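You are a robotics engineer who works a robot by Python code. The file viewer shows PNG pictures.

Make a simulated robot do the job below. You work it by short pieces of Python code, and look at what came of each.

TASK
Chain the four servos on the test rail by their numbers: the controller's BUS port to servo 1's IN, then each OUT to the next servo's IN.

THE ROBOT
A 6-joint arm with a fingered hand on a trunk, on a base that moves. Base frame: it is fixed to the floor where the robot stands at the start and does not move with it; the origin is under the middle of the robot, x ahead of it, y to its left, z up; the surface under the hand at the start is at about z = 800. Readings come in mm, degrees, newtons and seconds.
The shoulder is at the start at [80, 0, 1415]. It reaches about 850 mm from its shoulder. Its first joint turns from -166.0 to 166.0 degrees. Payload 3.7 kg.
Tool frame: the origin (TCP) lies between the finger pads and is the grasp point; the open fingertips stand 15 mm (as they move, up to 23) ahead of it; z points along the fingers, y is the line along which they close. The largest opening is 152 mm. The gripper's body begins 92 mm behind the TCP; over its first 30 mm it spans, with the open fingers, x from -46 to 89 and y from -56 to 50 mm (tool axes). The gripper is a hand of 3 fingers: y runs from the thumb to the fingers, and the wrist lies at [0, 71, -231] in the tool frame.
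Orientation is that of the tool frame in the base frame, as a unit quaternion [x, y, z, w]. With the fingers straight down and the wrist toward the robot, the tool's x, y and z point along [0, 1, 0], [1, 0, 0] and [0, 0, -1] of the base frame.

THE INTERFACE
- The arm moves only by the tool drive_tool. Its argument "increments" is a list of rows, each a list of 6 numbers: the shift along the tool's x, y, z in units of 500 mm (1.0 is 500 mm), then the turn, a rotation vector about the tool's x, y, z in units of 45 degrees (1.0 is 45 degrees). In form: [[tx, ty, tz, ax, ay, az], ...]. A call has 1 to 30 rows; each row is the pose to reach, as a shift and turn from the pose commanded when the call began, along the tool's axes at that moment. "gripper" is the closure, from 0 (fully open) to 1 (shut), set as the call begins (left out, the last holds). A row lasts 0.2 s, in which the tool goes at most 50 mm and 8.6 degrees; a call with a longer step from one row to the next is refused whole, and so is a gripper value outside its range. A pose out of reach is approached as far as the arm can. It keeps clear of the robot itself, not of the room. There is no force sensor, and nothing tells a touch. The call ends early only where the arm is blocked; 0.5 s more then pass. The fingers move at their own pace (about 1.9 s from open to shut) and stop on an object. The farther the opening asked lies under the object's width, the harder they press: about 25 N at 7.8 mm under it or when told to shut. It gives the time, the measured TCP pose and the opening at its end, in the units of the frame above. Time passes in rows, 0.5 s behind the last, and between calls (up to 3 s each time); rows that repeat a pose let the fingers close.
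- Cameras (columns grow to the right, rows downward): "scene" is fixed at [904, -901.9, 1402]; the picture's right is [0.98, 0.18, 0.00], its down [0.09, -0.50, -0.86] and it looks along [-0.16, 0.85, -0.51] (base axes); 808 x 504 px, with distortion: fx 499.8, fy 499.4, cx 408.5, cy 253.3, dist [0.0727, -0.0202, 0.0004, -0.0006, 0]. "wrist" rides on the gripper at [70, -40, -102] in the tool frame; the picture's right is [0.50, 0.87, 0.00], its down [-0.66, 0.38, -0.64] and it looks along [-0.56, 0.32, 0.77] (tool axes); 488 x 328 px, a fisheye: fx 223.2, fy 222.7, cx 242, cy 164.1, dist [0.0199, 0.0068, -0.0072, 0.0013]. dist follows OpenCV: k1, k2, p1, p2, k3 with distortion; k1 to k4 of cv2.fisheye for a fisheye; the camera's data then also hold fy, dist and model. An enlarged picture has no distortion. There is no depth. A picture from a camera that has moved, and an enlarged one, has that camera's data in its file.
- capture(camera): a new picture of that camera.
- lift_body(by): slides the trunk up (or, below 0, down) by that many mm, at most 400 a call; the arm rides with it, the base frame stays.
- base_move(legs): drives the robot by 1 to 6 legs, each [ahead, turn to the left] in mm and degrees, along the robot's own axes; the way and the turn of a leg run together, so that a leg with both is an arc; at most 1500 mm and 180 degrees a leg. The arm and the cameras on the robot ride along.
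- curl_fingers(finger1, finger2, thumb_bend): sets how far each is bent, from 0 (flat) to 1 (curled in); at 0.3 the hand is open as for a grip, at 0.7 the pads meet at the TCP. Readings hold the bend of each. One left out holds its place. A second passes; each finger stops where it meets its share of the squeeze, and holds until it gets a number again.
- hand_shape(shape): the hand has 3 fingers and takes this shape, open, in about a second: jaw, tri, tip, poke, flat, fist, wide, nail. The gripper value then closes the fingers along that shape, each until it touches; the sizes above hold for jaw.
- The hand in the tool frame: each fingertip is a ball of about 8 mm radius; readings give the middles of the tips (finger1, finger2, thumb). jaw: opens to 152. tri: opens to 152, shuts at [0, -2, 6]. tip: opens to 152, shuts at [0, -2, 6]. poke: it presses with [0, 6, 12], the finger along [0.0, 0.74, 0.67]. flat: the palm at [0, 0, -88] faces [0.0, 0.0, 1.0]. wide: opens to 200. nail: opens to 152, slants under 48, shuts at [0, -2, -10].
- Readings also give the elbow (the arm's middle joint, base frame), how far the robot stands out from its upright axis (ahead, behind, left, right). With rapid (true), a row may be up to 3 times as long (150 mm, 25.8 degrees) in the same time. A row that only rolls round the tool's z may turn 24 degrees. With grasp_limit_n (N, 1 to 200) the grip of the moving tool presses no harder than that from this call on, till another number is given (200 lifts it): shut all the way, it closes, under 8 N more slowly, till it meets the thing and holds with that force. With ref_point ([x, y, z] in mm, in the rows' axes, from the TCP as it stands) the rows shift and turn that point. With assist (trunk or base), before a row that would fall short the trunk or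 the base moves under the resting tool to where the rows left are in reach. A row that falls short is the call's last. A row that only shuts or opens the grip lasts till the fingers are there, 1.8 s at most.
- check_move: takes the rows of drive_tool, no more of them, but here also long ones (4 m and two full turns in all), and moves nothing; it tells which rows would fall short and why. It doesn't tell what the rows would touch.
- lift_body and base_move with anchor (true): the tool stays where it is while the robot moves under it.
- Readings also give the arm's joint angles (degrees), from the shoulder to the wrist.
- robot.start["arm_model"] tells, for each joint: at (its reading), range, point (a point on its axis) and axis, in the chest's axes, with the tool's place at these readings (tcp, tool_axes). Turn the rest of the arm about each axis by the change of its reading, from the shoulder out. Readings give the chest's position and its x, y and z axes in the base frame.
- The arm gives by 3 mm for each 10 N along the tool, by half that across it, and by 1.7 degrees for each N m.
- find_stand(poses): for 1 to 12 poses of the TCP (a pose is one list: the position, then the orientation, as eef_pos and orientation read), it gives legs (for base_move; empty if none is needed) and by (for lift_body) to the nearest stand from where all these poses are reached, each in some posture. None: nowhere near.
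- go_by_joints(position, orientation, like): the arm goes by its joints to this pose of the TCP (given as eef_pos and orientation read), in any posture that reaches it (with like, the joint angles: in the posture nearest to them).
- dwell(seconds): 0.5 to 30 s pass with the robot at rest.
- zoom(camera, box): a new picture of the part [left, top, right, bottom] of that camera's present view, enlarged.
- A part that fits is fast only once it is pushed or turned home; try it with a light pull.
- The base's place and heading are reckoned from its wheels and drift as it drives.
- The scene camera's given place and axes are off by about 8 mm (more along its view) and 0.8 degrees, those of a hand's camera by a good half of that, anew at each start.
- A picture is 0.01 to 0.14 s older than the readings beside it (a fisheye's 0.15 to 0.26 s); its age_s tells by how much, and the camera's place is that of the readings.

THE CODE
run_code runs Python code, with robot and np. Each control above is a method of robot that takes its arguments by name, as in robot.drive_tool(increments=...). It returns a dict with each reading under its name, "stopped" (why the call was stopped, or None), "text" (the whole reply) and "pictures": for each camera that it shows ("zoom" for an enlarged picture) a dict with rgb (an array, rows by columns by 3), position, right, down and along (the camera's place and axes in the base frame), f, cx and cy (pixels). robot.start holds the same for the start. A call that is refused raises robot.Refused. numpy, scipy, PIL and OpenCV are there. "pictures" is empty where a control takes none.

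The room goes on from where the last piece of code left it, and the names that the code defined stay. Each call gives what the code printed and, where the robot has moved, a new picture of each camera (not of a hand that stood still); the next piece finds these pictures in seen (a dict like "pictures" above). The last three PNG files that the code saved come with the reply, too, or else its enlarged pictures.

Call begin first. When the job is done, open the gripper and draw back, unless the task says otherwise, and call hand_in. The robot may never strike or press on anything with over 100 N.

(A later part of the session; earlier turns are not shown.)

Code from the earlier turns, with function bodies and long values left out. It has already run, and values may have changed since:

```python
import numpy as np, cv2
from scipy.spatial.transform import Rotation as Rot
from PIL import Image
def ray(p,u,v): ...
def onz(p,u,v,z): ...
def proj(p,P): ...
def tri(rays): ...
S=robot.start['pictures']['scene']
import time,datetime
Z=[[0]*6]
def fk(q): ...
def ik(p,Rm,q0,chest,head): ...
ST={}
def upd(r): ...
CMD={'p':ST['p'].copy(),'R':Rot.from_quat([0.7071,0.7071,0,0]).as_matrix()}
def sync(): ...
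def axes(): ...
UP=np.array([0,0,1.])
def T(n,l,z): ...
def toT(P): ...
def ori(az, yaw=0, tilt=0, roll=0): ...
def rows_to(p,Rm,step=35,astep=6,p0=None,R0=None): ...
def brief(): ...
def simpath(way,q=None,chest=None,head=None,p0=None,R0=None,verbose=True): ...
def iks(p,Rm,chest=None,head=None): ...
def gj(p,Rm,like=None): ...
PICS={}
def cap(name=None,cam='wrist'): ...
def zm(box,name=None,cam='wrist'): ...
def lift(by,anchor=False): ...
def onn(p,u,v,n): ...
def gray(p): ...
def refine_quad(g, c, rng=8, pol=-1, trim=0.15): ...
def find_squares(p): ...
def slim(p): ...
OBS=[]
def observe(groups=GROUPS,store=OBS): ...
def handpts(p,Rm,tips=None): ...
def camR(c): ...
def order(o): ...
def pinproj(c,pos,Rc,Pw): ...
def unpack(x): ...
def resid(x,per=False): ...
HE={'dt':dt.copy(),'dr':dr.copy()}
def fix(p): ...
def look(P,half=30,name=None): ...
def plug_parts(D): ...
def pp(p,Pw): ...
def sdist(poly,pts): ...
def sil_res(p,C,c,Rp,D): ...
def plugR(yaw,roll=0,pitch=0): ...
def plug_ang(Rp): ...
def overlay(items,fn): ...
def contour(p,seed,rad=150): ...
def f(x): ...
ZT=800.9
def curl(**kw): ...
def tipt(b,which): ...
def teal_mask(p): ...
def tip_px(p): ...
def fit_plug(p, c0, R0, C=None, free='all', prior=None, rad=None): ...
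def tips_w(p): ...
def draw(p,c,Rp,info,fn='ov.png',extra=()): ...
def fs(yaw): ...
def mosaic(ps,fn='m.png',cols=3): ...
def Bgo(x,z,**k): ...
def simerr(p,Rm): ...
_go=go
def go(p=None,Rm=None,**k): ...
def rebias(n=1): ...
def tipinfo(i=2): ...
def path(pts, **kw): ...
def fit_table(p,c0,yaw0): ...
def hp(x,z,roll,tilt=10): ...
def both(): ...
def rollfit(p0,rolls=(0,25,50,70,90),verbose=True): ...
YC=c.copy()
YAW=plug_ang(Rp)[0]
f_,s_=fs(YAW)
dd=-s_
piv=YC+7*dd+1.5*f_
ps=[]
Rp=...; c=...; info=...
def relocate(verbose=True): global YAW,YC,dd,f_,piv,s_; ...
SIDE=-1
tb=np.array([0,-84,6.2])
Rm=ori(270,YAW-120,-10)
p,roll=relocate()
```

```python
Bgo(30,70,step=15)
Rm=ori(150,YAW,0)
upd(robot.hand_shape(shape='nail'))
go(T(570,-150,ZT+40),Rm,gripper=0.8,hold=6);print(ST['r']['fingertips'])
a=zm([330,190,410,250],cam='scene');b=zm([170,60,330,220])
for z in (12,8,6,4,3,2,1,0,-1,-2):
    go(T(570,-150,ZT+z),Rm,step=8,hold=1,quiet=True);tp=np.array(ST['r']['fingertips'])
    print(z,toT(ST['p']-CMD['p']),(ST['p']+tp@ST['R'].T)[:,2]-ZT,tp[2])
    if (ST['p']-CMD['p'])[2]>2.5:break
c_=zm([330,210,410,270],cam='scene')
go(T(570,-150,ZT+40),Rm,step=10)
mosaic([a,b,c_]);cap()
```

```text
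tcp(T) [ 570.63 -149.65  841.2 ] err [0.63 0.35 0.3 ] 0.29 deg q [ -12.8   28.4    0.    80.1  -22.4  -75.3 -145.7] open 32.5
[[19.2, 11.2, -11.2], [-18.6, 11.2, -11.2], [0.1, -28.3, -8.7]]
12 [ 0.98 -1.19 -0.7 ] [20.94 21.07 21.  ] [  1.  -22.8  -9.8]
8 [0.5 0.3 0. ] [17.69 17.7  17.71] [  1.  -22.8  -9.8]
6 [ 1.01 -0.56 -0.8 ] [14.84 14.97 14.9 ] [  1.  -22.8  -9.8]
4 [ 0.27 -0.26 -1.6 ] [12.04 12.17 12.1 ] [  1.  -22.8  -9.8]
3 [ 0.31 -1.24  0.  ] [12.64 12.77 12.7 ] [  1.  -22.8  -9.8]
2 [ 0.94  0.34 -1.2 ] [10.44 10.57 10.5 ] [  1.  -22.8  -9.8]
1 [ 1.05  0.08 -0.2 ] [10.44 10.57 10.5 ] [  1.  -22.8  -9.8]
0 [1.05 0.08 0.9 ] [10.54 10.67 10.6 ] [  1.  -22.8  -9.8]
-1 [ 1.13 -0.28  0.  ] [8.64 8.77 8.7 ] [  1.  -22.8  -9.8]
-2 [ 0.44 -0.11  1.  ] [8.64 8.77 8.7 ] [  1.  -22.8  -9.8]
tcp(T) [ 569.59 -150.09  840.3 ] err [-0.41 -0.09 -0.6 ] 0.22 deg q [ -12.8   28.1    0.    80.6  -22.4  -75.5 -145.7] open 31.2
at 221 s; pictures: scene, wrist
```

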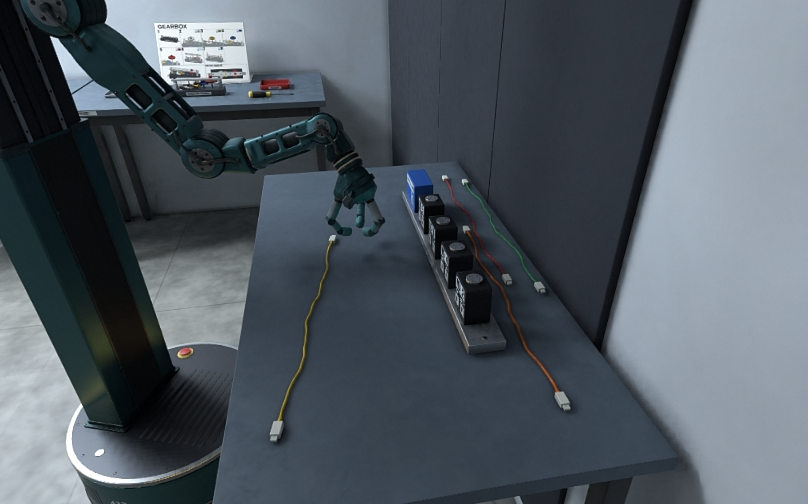

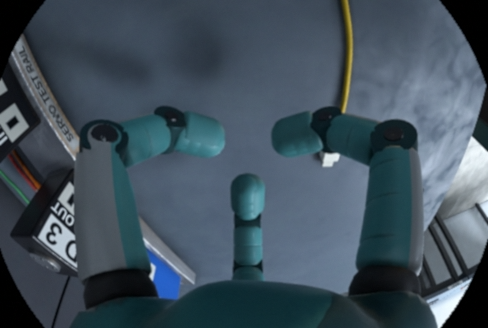

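View /workdir/runs/start0/m.png

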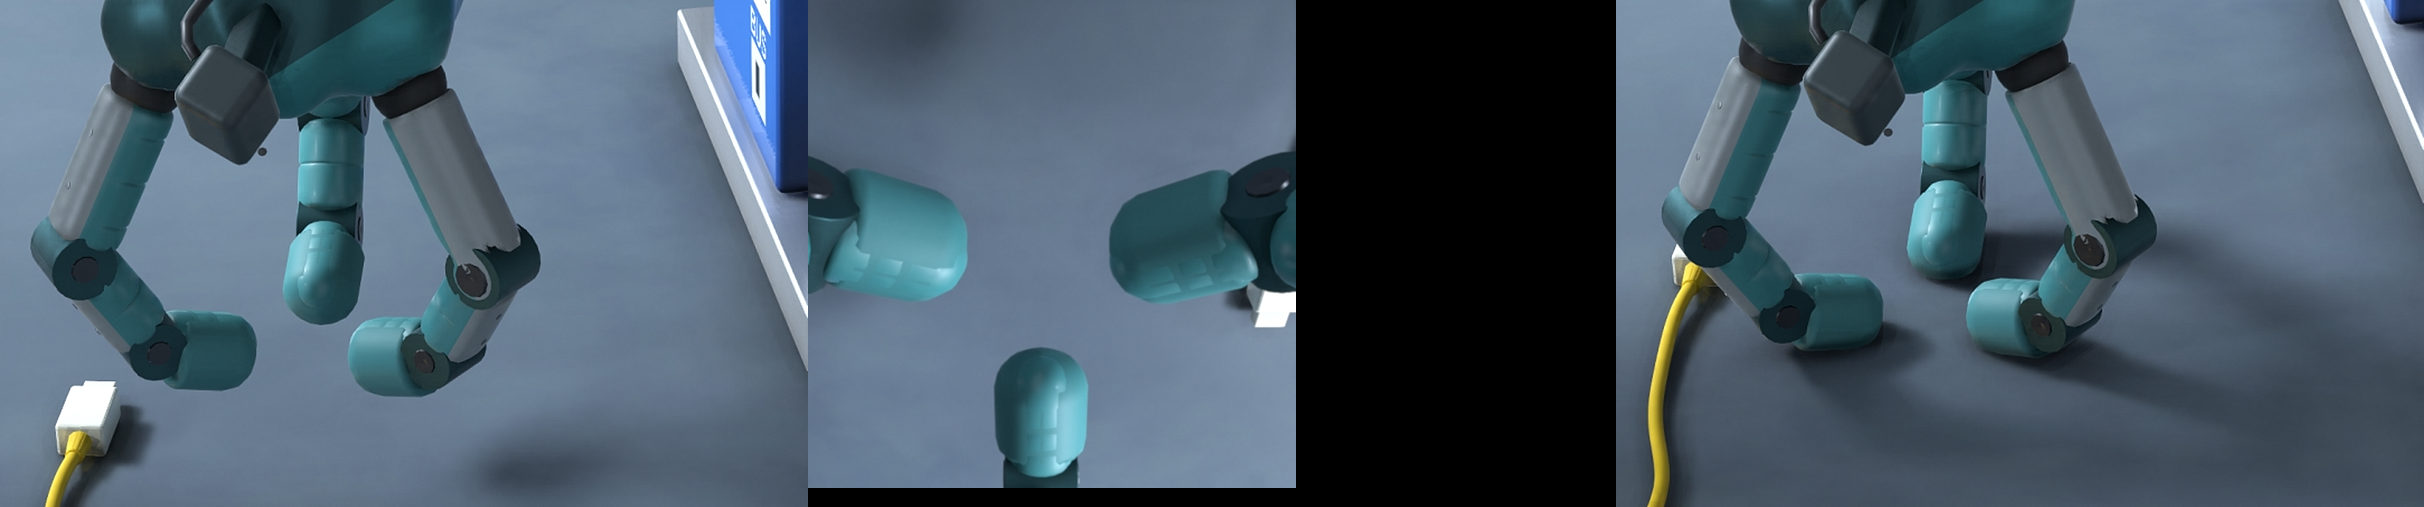

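```python
FN=[0]
_mosaic=mosaic
def mosaic(ps,cols=3):
    FN[0]+=1;_mosaic(ps,'m%03d.png'%FN[0],cols)
go(T(570,-150,ZT+80),Rm,step=20)
ps=[]
for sh in ['flat','wide','fist','tip']:
    r=upd(robot.hand_shape(shape=sh));r=upd(robot.dwell(seconds=1))
    print(sh,r['opening'],r['fingertips'],r['bend'])
    if sh=='flat':ps.append(zm([320,160,410,240],cam='scene'))
    for g in ([0.3,0.6,0.85,1.0] if sh in('flat','wide') else [0.88]):
        r=upd(robot.drive_tool(increments=Z*6,gripper=g))
        print('  ',g,r['opening'],r['fingertips'],r['bend'])
        if g in(0.85,0.88):ps.append(zm([320,160,410,240],cam='scene'))
mosaic(ps)
```

```text
tcp(T) [ 568.45 -149.42  880.9 ] err [-1.55  0.58  0.  ] 0.22 deg q [ -12.8   30.     0.    86.3  -21.9  -82.5 -148.6] open 31.2
flat 147.6 [[15.9, 9.3, 15.2], [-15.6, 9.0, 15.2], [0.0, 35.4, -10.5]] [0.6, 0.61, 0.77]
   0.3 147.6 [[15.9, 9.3, 15.2], [-15.6, 9.0, 15.2], [0.0, 35.4, -10.5]] [0.6, 0.61, 0.77]
   0.6 147.6 [[15.9, 9.3, 15.2], [-15.6, 9.0, 15.2], [0.0, 35.4, -10.5]] [0.6, 0.61, 0.77]
   0.85 147.6 [[15.9, 9.3, 15.2], [-15.6, 9.0, 15.2], [0.0, 35.4, -10.5]] [0.6, 0.61, 0.77]
   1.0 147.6 [[15.9, 9.3, 15.2], [-15.6, 9.0, 15.2], [0.0, 35.4, -10.5]] [0.6, 0.61, 0.77]
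wide 197.0 [[92.7, 53.7, -8.0], [-91.3, 53.3, -7.6], [-0.5, -107.9, -11.4]] [0.1, 0.11, 0.03]
   0.3 138.7 [[68.4, 38.2, 5.9], [-66.6, 39.2, 6.2], [0.8, -77.4, 5.6]] [0.33, 0.33, 0.33]
   0.6 79.7 [[41.5, 23.8, 6.2], [-41.9, 24.4, 6.2], [-0.3, -48.4, 6.0]] [0.49, 0.49, 0.49]
   0.85 29.5 [[20.4, 10.2, 5.4], [-20.6, 11.7, 5.7], [-0.3, -23.4, 5.5]] [0.62, 0.62, 0.62]
   1.0 0.0 [[5.3, 3.2, 6.4], [-5.1, 3.7, 6.1], [0.6, -6.7, 5.4]] [0.71, 0.71, 0.7]
fist 0.0 [[-3.4, -2.0, -3.0], [9.8, -5.8, -18.7], [0.5, 24.9, -34.7]] [0.77, 0.85, 0.95]
   0.88 0.0 [[-6.7, -4.1, -8.4], [10.8, -6.5, -25.7], [0.1, 23.4, -43.0]] [0.8, 0.88, 1.0]
tip 150.9 [[72.3, 42.1, 5.6], [-72.9, 42.2, 5.7], [0.4, -83.6, 6.8]] [0.3, 0.3, 0.3]
   0.88 17.7 [[14.9, 9.3, 5.7], [-14.7, 7.7, 5.5], [-0.5, -17.7, 5.5]] [0.65, 0.65, 0.65]
at 275 s; pictures: scene, wrist
```

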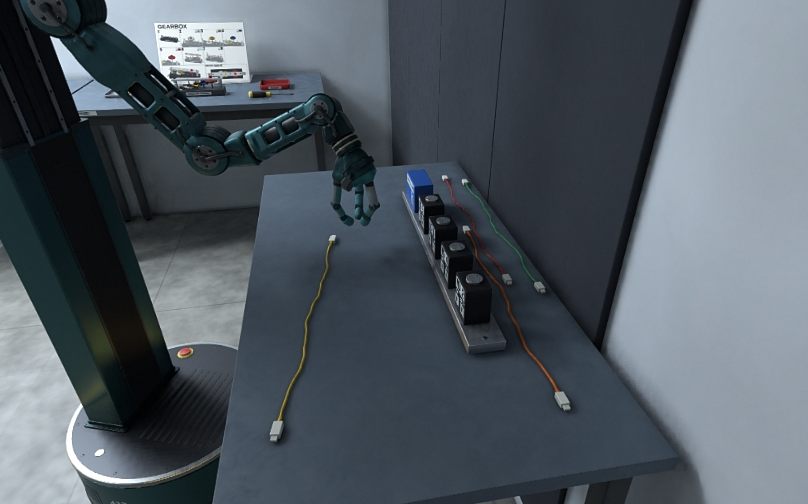

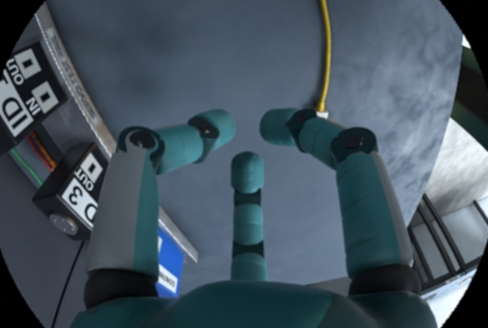

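View /workdir/runs/start0/m001.png

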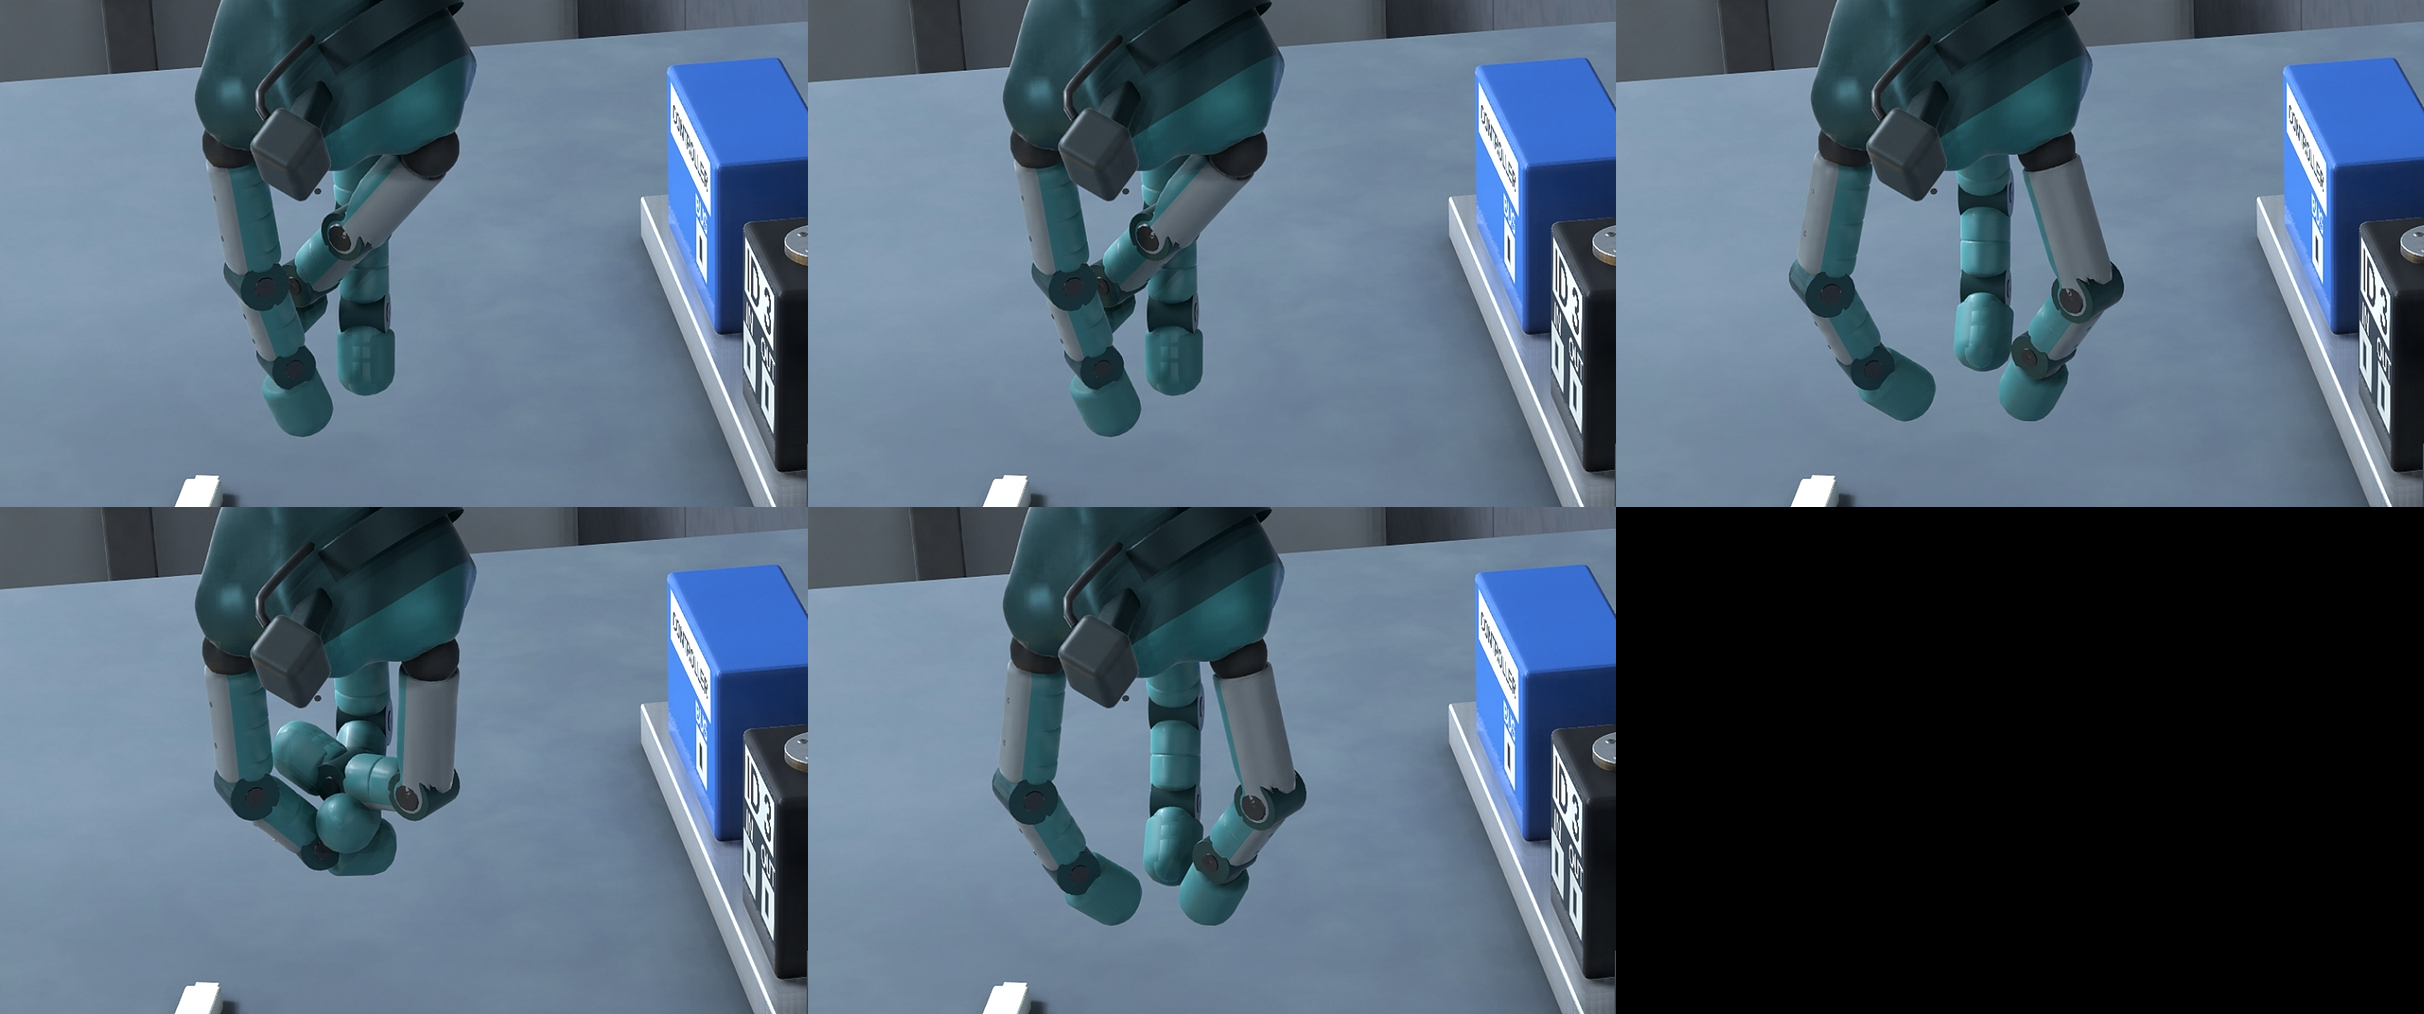

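```python
upd(robot.hand_shape(shape='jaw'));upd(robot.dwell(seconds=1))
upd(robot.hand_shape(shape='flat'));upd(robot.dwell(seconds=2));print(ST['r']['fingertips'])
FT=np.array([[15.8,9.2,15.2],[-15.8,9.2,15.2]])
def hp(x,z,roll):
    Rr=Rot.from_rotvec(f_*np.radians(roll)).as_matrix()@ori(90,YAW,0)
    return piv+dd*x+UP*z-Rr@FT[1],Rr
def both():
    t=ST['p']+np.array(ST['r']['fingertips'])@ST['R'].T
    return 'B(%.1f,%.1f) A(%.1f,%.1f)'%((t[1]-piv)@dd,t[1,2]-ZT,(t[0]-piv)@dd,t[0,2]-ZT)
simpath([hp(-4,70,-15),hp(-4,15,-15),hp(18,9,5)])
```

```text
[[16.0, 9.2, 16.5], [-15.6, 9.1, 16.7], [0.1, 35.4, -12.1]]
  sim [ 490.73 -114.56  881.49] q [ -21.58   17.84    0.    105.31  -46.35 -111.88  -93.12] worst 0.0 jump 7
  sim [ 490.73 -114.56  826.49] q [ -21.58   14.7     0.     97.37  -43.8  -104.04  -84.88] worst 0.0 jump 4
  sim [ 516.7  -121.11  826.42] q [ -18.54   33.33    0.     68.08  -41.02 -109.49  -92.41] worst 0.0 jump 12
at 280 s; pictures: scene, wrist
```

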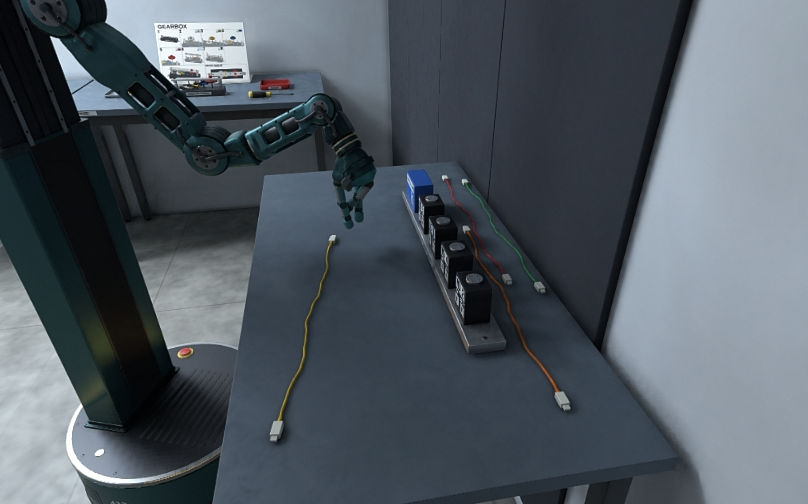

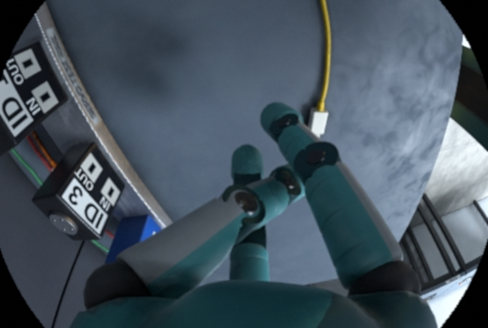

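```python
FT[:,2]=15.8
go(*hp(-4,70,-11),quiet=True);go(*hp(8,35,-11),step=15,hold=1);print(both())
relocate()
go(*hp(-4,22,-11),step=8,hold=1);print(both())
def two():
    return [zm([215,80,315,180]),zm([318,222,352,252],cam='scene')]
ps=two()
path([hp(*a) for a in [(-4,17,-11),(-4,13.8,-11),(0,14,-11),(4,14,-11),(7,13.8,-11)]]);print(both());ps+=two()
time.sleep(1.1);mosaic(ps,cols=2)
```

```text
tcp(T) [ 503.68 -118.03  848.5 ] err [ 0.67 -0.38  0.11] 0.35 deg q [ -20.7   20.2    0.    94.4  -44.1 -108.1  -90.1] open 0.1
B(8.7,34.2) A(-22.4,28.3)
plug [ 512.33 -112.66  802.92] [74.19  1.   -3.23] fit 0.041 0.77 alt 0.093 0.74
tcp(T) [ 495.98 -118.17  835.5 ] err [ 1.09 -0.89  0.11] 0.33 deg q [ -20.8   18.7    0.    94.   -44.  -108.   -87.3] open 0.1
B(-2.7,21.2) A(-33.8,15.3)
B(7.1,14.0) A(-24.0,8.1)
at 286 s; pictures: scene, wrist, m002.png
```

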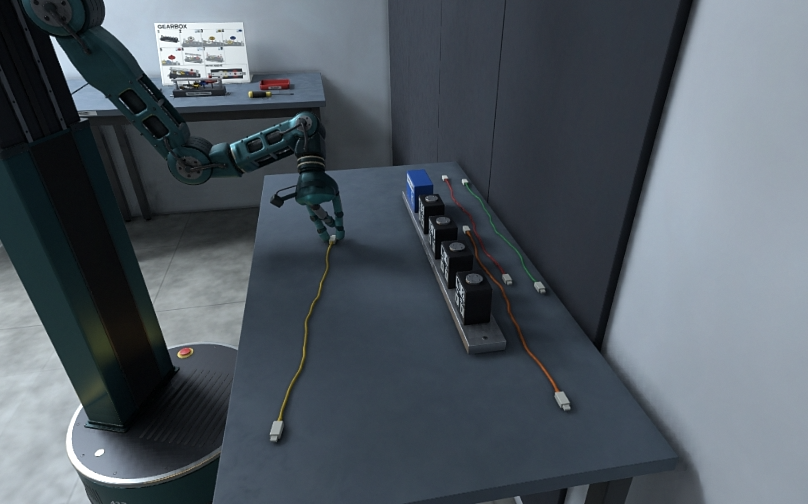

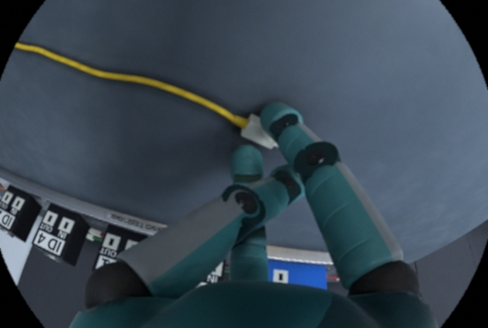

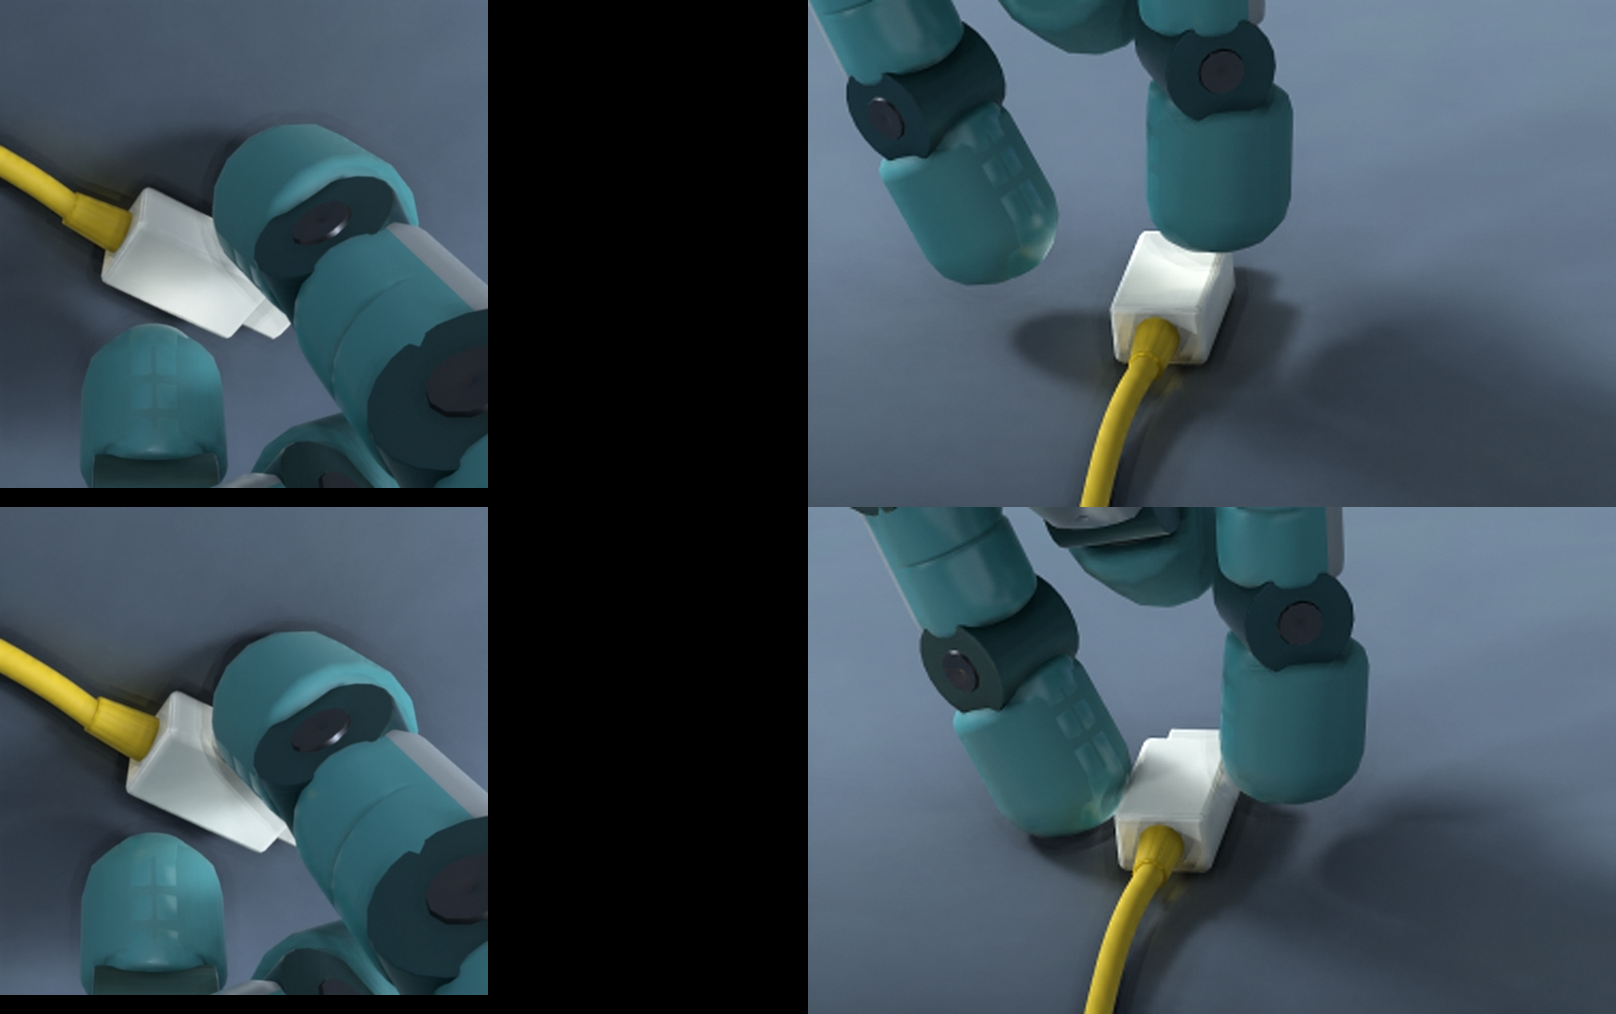

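```python
mp=np.mean([o['w']['Rt'].T@(o['w']['position']-o['w']['tcp']) for o in OBS],0)
mR=Rot.from_matrix([o['w']['Rt'].T@camR(o['w']) for o in OBS]).mean().as_matrix()
print(mp,mR)
MP=mp+mR@HE['dt'];MR=mR@Rot.from_rotvec(np.radians(HE['dr'])).as_matrix()
def fixc(p,pos=None,Rm=None):
    pos=CMD['p'] if pos is None else pos;Rm=CMD['R'] if Rm is None else Rm
    q=dict(p);q['position']=pos+Rm@MP;q['right'],q['down'],q['along']=(Rm@MR).T;q['fixed']=True;q['tcp']=pos.copy();q['Rt']=Rm.copy();return q
W0=slim(robot.start['pictures']['wrist'])
def look(P,half=30,name=None):
    w=fixc(W0);uv=proj(w,P)[0];h=max(20,223*half/np.linalg.norm(P-w['position']))
    u=np.clip(uv[0],h,488-h);v=np.clip(uv[1],h,328-h)
    p=fixc(zm([u-h,v-h,u+h,v+h]))
    if name:PICS[name]=p
    return p
ERR=[]
def settle(n=3,amp=2.0):
    # average the reading noise over a few tiny moves and re-centre CMD
    p0=CMD['p'].copy();es=[ST['p']-CMD['p']];rs=[Rot.from_matrix(ST['R']@CMD['R'].T).as_rotvec()]
    for i in range(n):
        _go(p0+UP*amp*((n-1-i)%2),CMD['R'],hold=1,quiet=True);es.append(ST['p']-CMD['p']);rs.append(Rot.from_matrix(ST['R']@CMD['R'].T).as_rotvec())
    e=np.mean(es,0);rv=np.mean(rs,0);CMD['p']=CMD['p']+e;CMD['R']=Rot.from_rotvec(rv).as_matrix()@CMD['R'];print('bias',toT(e),np.degrees(rv))
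def fit_table(p,c0,yaw0,quiet=False):
    best=[]
    for roll,zc in((0,5),(90,7)):
        cc=np.array([c0[0],c0[1],ZT+zc])
        C=contour(p,pp(p,cc[None])[0],25*p['f']/np.linalg.norm(cc-p['position']))
        cc=onz(p,*C.mean(0),ZT+zc)
        best.append(fit_plug(p,cc,plugR(yaw0,roll),C=C,prior=[30,30,0.4,1,1,60])+(roll,))
    best.sort(key=lambda b:b[2]['med']/max(b[2]['inl'],0.1))
    c,Rp,info,roll=best[0]
    if not quiet:print('plug',toT(c),plug_ang(Rp),'fit',info['med'],info['inl'],'alt',best[1][2]['med'],best[1][2]['inl'])
    return c,Rp,info,roll
go(*hp(7,45,-11),step=8,quiet=True,hold=1);go(hp(25,45,-11)[0]+f_*25,quiet=True,hold=1);settle(5)
for k in range(2):
    relocate();go(CMD['p']-UP*8,hold=1,quiet=True)
go(*hp(-4.5,30,-11),quiet=True);go(*hp(-4.5,21,-11),step=5,hold=1,quiet=True);print(both())
ps=[zm([315,222,355,252],cam='scene')]
for seg in ([(-4.5,17,-11),(-4.5,14,-11),(-1,14,-11),(2,14,-11)],[(5,14,-11)],[(7.5,13.7,-11)]):
    path([hp(*a) for a in seg]);print(both());ps.append(zm([315,222,355,252],cam='scene'))
time.sleep(1.1);mosaic(ps,cols=2)
```

```text
[  69.89  -40.49 -101.29] [[ 0.5  -0.66 -0.56]
 [ 0.87  0.38  0.32]
 [ 0.   -0.64  0.77]]
bias [ 0.17 -0.64  0.12] [-0.14 -0.14  0.25]
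plug [ 511.52 -111.95  803.9 ] [75.25 -0.01 -0.13] fit 0.022 1.0 alt 0.061 0.92
plug [ 511.42 -112.1   803.02] [75.17  0.01 -0.19] fit 0.022 1.0 alt 0.057 0.92
B(-5.3,20.7) A(-36.1,14.4)
B(2.6,17.4) A(-28.1,9.3)
B(4.4,16.8) A(-26.4,8.8)
B(7.3,14.7) A(-21.2,8.3)
at 297 s; pictures: scene, wrist, m003.png
```

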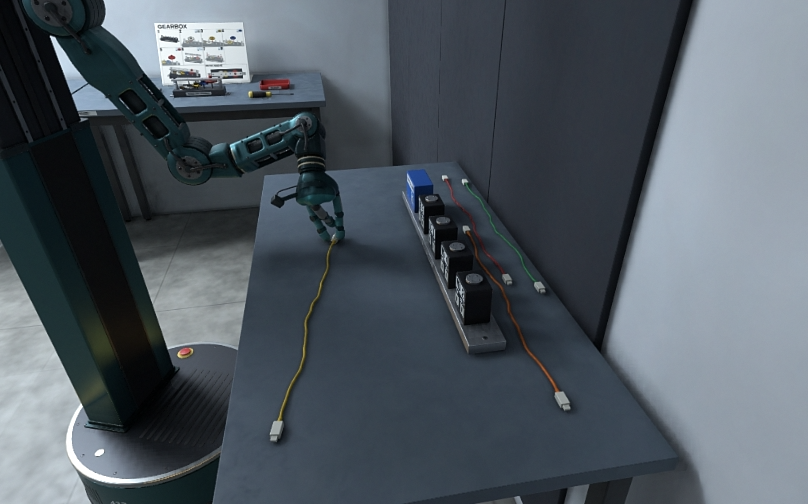

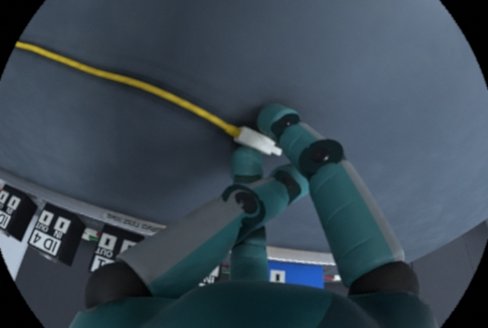

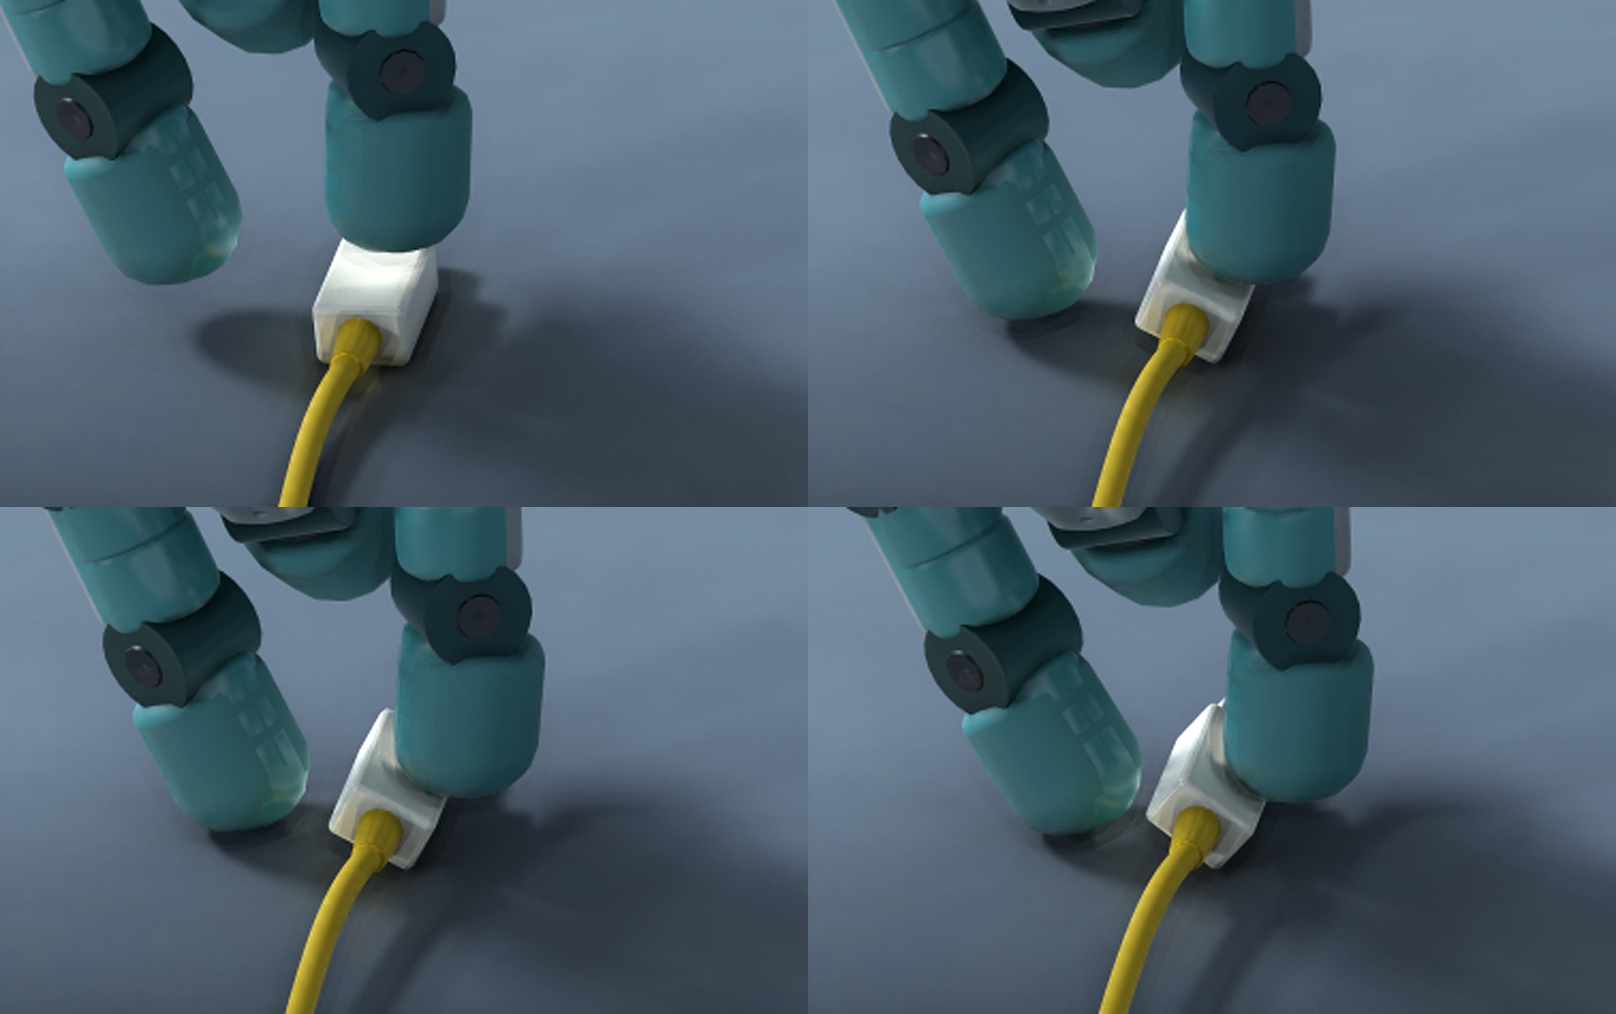

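```python
ps=[zm([315,222,355,252],cam='scene')]
for seg in ([(9.5,13.2,-9.5)],[(11.5,12.2,-7.5)],[(13.5,11,-5)],[(15,10,-2.5)],[(16.5,9.3,0)]):
    path([hp(*a) for a in seg]);print(both());ps.append(zm([315,222,355,252],cam='scene'))
time.sleep(1.1);mosaic(ps,cols=3)
```

```text
B(10.6,14.1) A(-20.3,10.0)
B(6.8,12.7) A(-20.6,9.5)
B(16.9,12.9) A(-18.2,10.3)
B(15.1,10.4) A(-16.4,8.5)
B(17.0,8.8) A(-14.5,8.1)
at 300 s; pictures: scene, wrist
```

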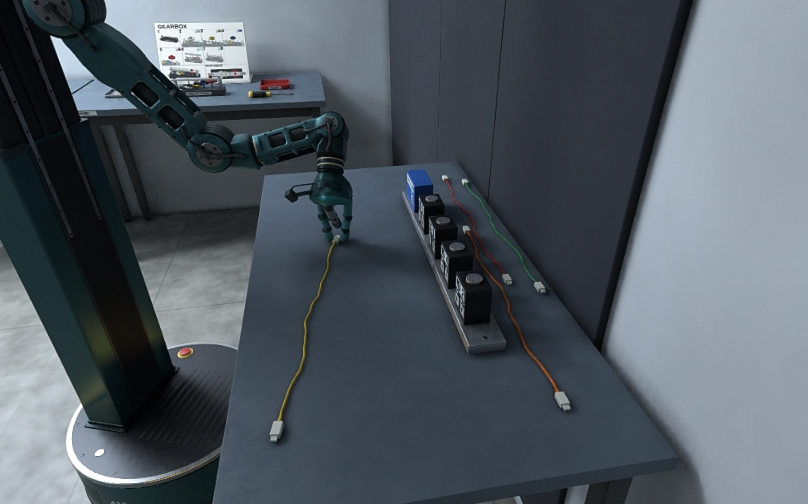

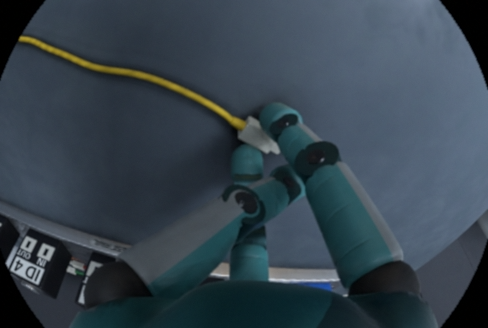

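View /workdir/runs/start0/m004.png

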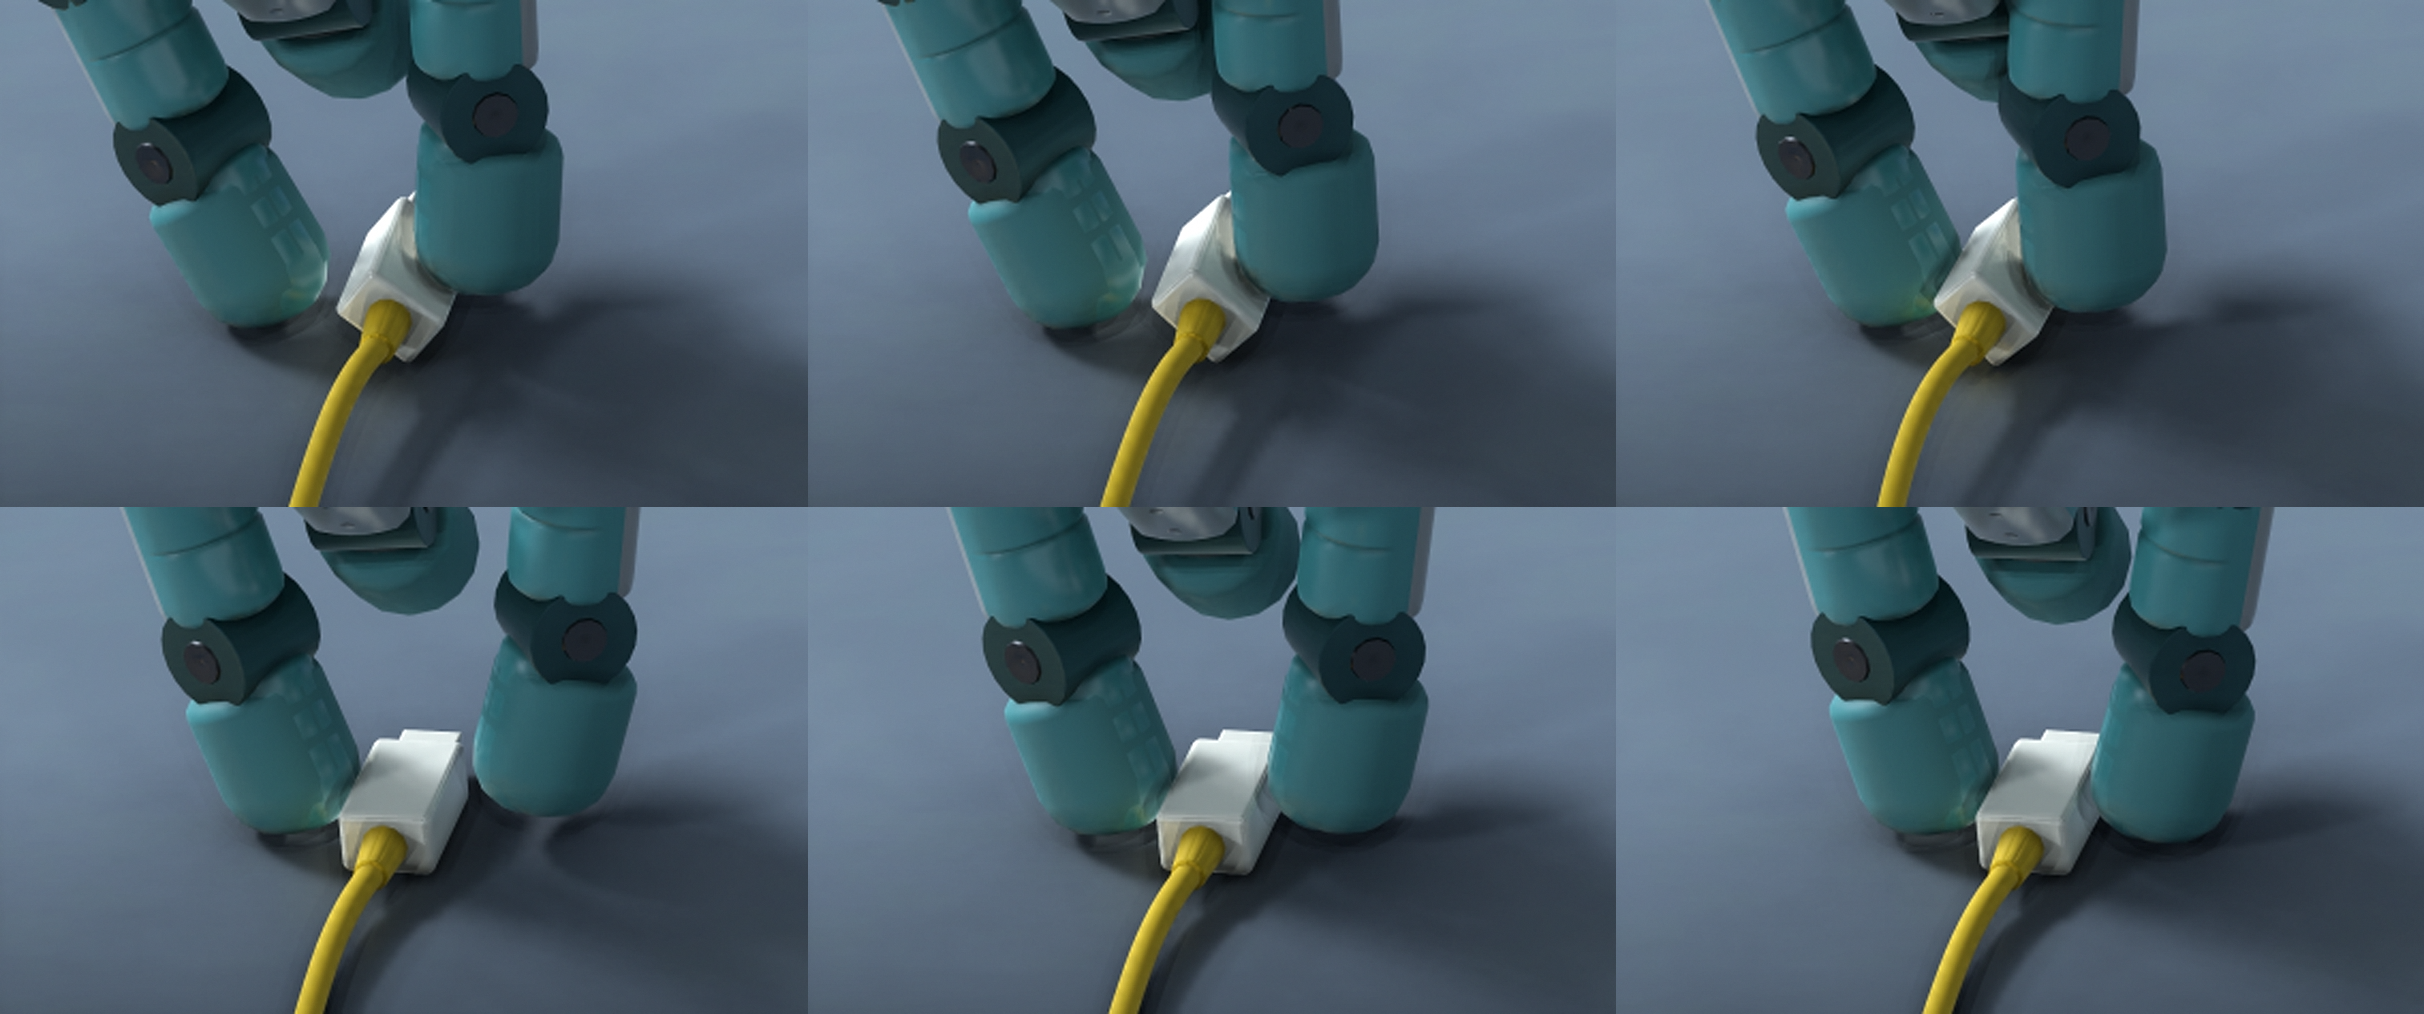

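```python
def mosaic(ps,cols=3,maxw=1600,crop=None):
    ims=[p['rgb'] if isinstance(p,dict) else p for p in ps]
    if crop: ims=[i[:,(i.shape[1]-crop)//2:(i.shape[1]+crop)//2] if i.shape[1]>crop else i for i in ims]
    h=max(i.shape[0] for i in ims);w=max(i.shape[1] for i in ims)
    ims=[np.pad(i,((0,h-i.shape[0]),(0,w-i.shape[1]),(0,0))) for i in ims];cols=min(cols,len(ims))
    while len(ims)%cols:ims.append(np.zeros_like(ims[0]))
    im=np.vstack([np.hstack(ims[i:i+cols]) for i in range(0,len(ims),cols)])
    if im.shape[1]>maxw: im=cv2.resize(im,None,fx=maxw/im.shape[1],fy=maxw/im.shape[1],interpolation=cv2.INTER_AREA)
    FN[0]+=1;time.sleep(0.3);Image.fromarray(im).save('m%03d.png'%FN[0])
go(*hp(16.5,22,0),step=3,quiet=True)
ps=[zm([315,222,355,252],cam='scene')]
go(*hp(16.5,40,-11),step=8,quiet=True);go(hp(25,42,-11)[0]+f_*25,quiet=True,hold=1)
ps.append(zm([315,222,355,252],cam='scene'))
relocate();mosaic(ps,crop=500)
```

```text
plug [ 518.7  -114.79  805.44] [71.39 -0.18 -0.13] fit 0.018 1.0 alt 0.056 0.91
at 303 s; pictures: scene, wrist, m005.png
```

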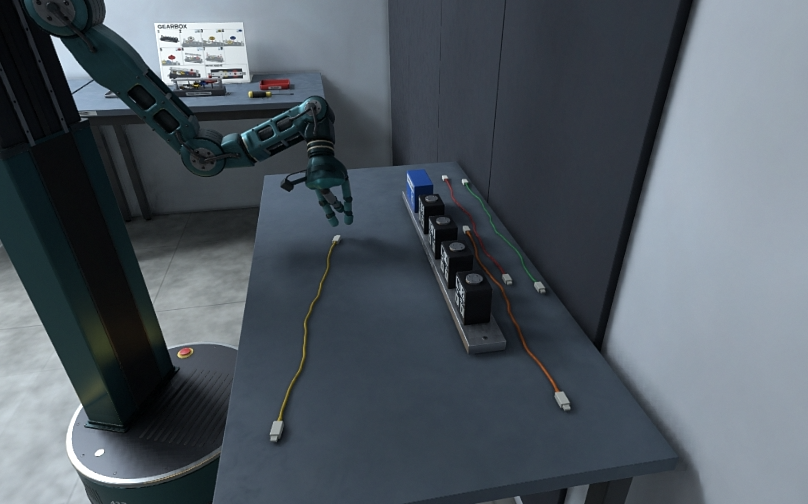

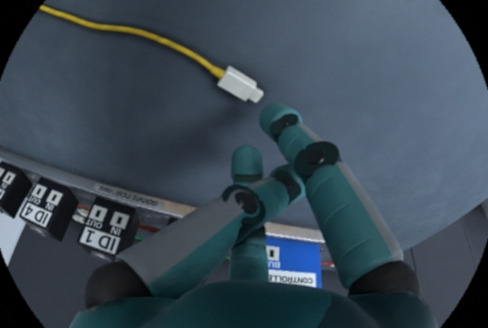

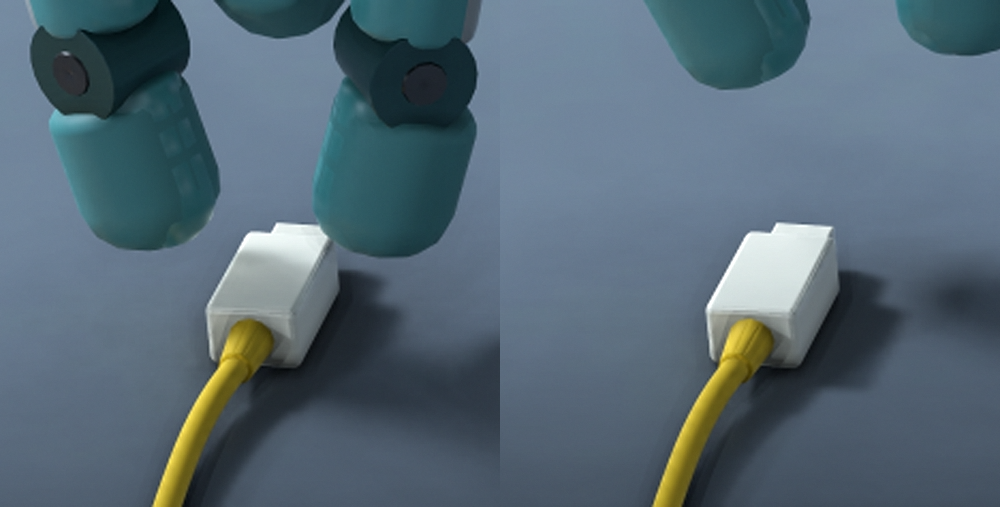

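```python
def fit_table(p,c0,yaw0,quiet=False):
    best=[]
    for roll,zc in((0,5),(90,7)):
        cc=np.array([c0[0],c0[1],ZT+zc-0.3])
        C=contour(p,pp(p,cc[None])[0],25*p['f']/np.linalg.norm(cc-p['position']))
        cc=onz(p,*C.mean(0),cc[2])
        best.append(fit_plug(p,cc,plugR(yaw0,roll),C=C,prior=[30,30,0.08,1,1,60])+(roll,))
    best.sort(key=lambda b:b[2]['med']/max(b[2]['inl'],0.1))
    c,Rp,info,roll=best[0]
    if not quiet:print('plug',toT(c),plug_ang(Rp),'fit',info['med'],info['inl'],'alt',best[1][2]['med'],best[1][2]['inl'])
    return c,Rp,info,roll
def sz(): 
    uv=proj(S,YC+UP*8)[0]+SOFF
    return zm([uv[0]-20,uv[1]-15,uv[0]+20,uv[1]+15],cam='scene')
SOFF=np.array([336,237])-proj(S,YC+UP*8)[0];print(SOFF)
relocate()
go(*hp(-3.5,30,-11),quiet=True);go(*hp(-3.5,21,-11),step=5,hold=1,quiet=True);print(both())
ps=[]
for seg in ([(-3.5,17,-11),(-3.5,14,-11),(-1,14,-11),(2,14,-11),(5,14,-11),(8,14,-11)],[(11,14,-11)],[(13.5,14.2,-11)],[(16,14.3,-11)],[(18.5,14.3,-11)],[(21,14.3,-11)]):
    path([hp(*a) for a in seg]);print(both());ps.append(sz())
mosaic(ps,crop=520)
```

```text
[ 8.79 -8.13]
plug [ 518.6  -114.82  805.59] [71.19 -0.7  -0.48] fit 0.016 1.0 alt 0.057 0.88
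B(-2.7,22.1) A(-33.5,15.4)
B(8.3,14.8) A(-22.5,8.2)
B(9.9,14.8) A(-20.4,8.3)
B(12.4,16.3) A(-17.9,9.8)
B(16.7,16.3) A(-13.9,9.3)
B(18.1,16.4) A(-12.5,9.4)
B(20.9,16.8) A(-9.7,9.8)
at 309 s; pictures: scene, wrist, m006.png
```

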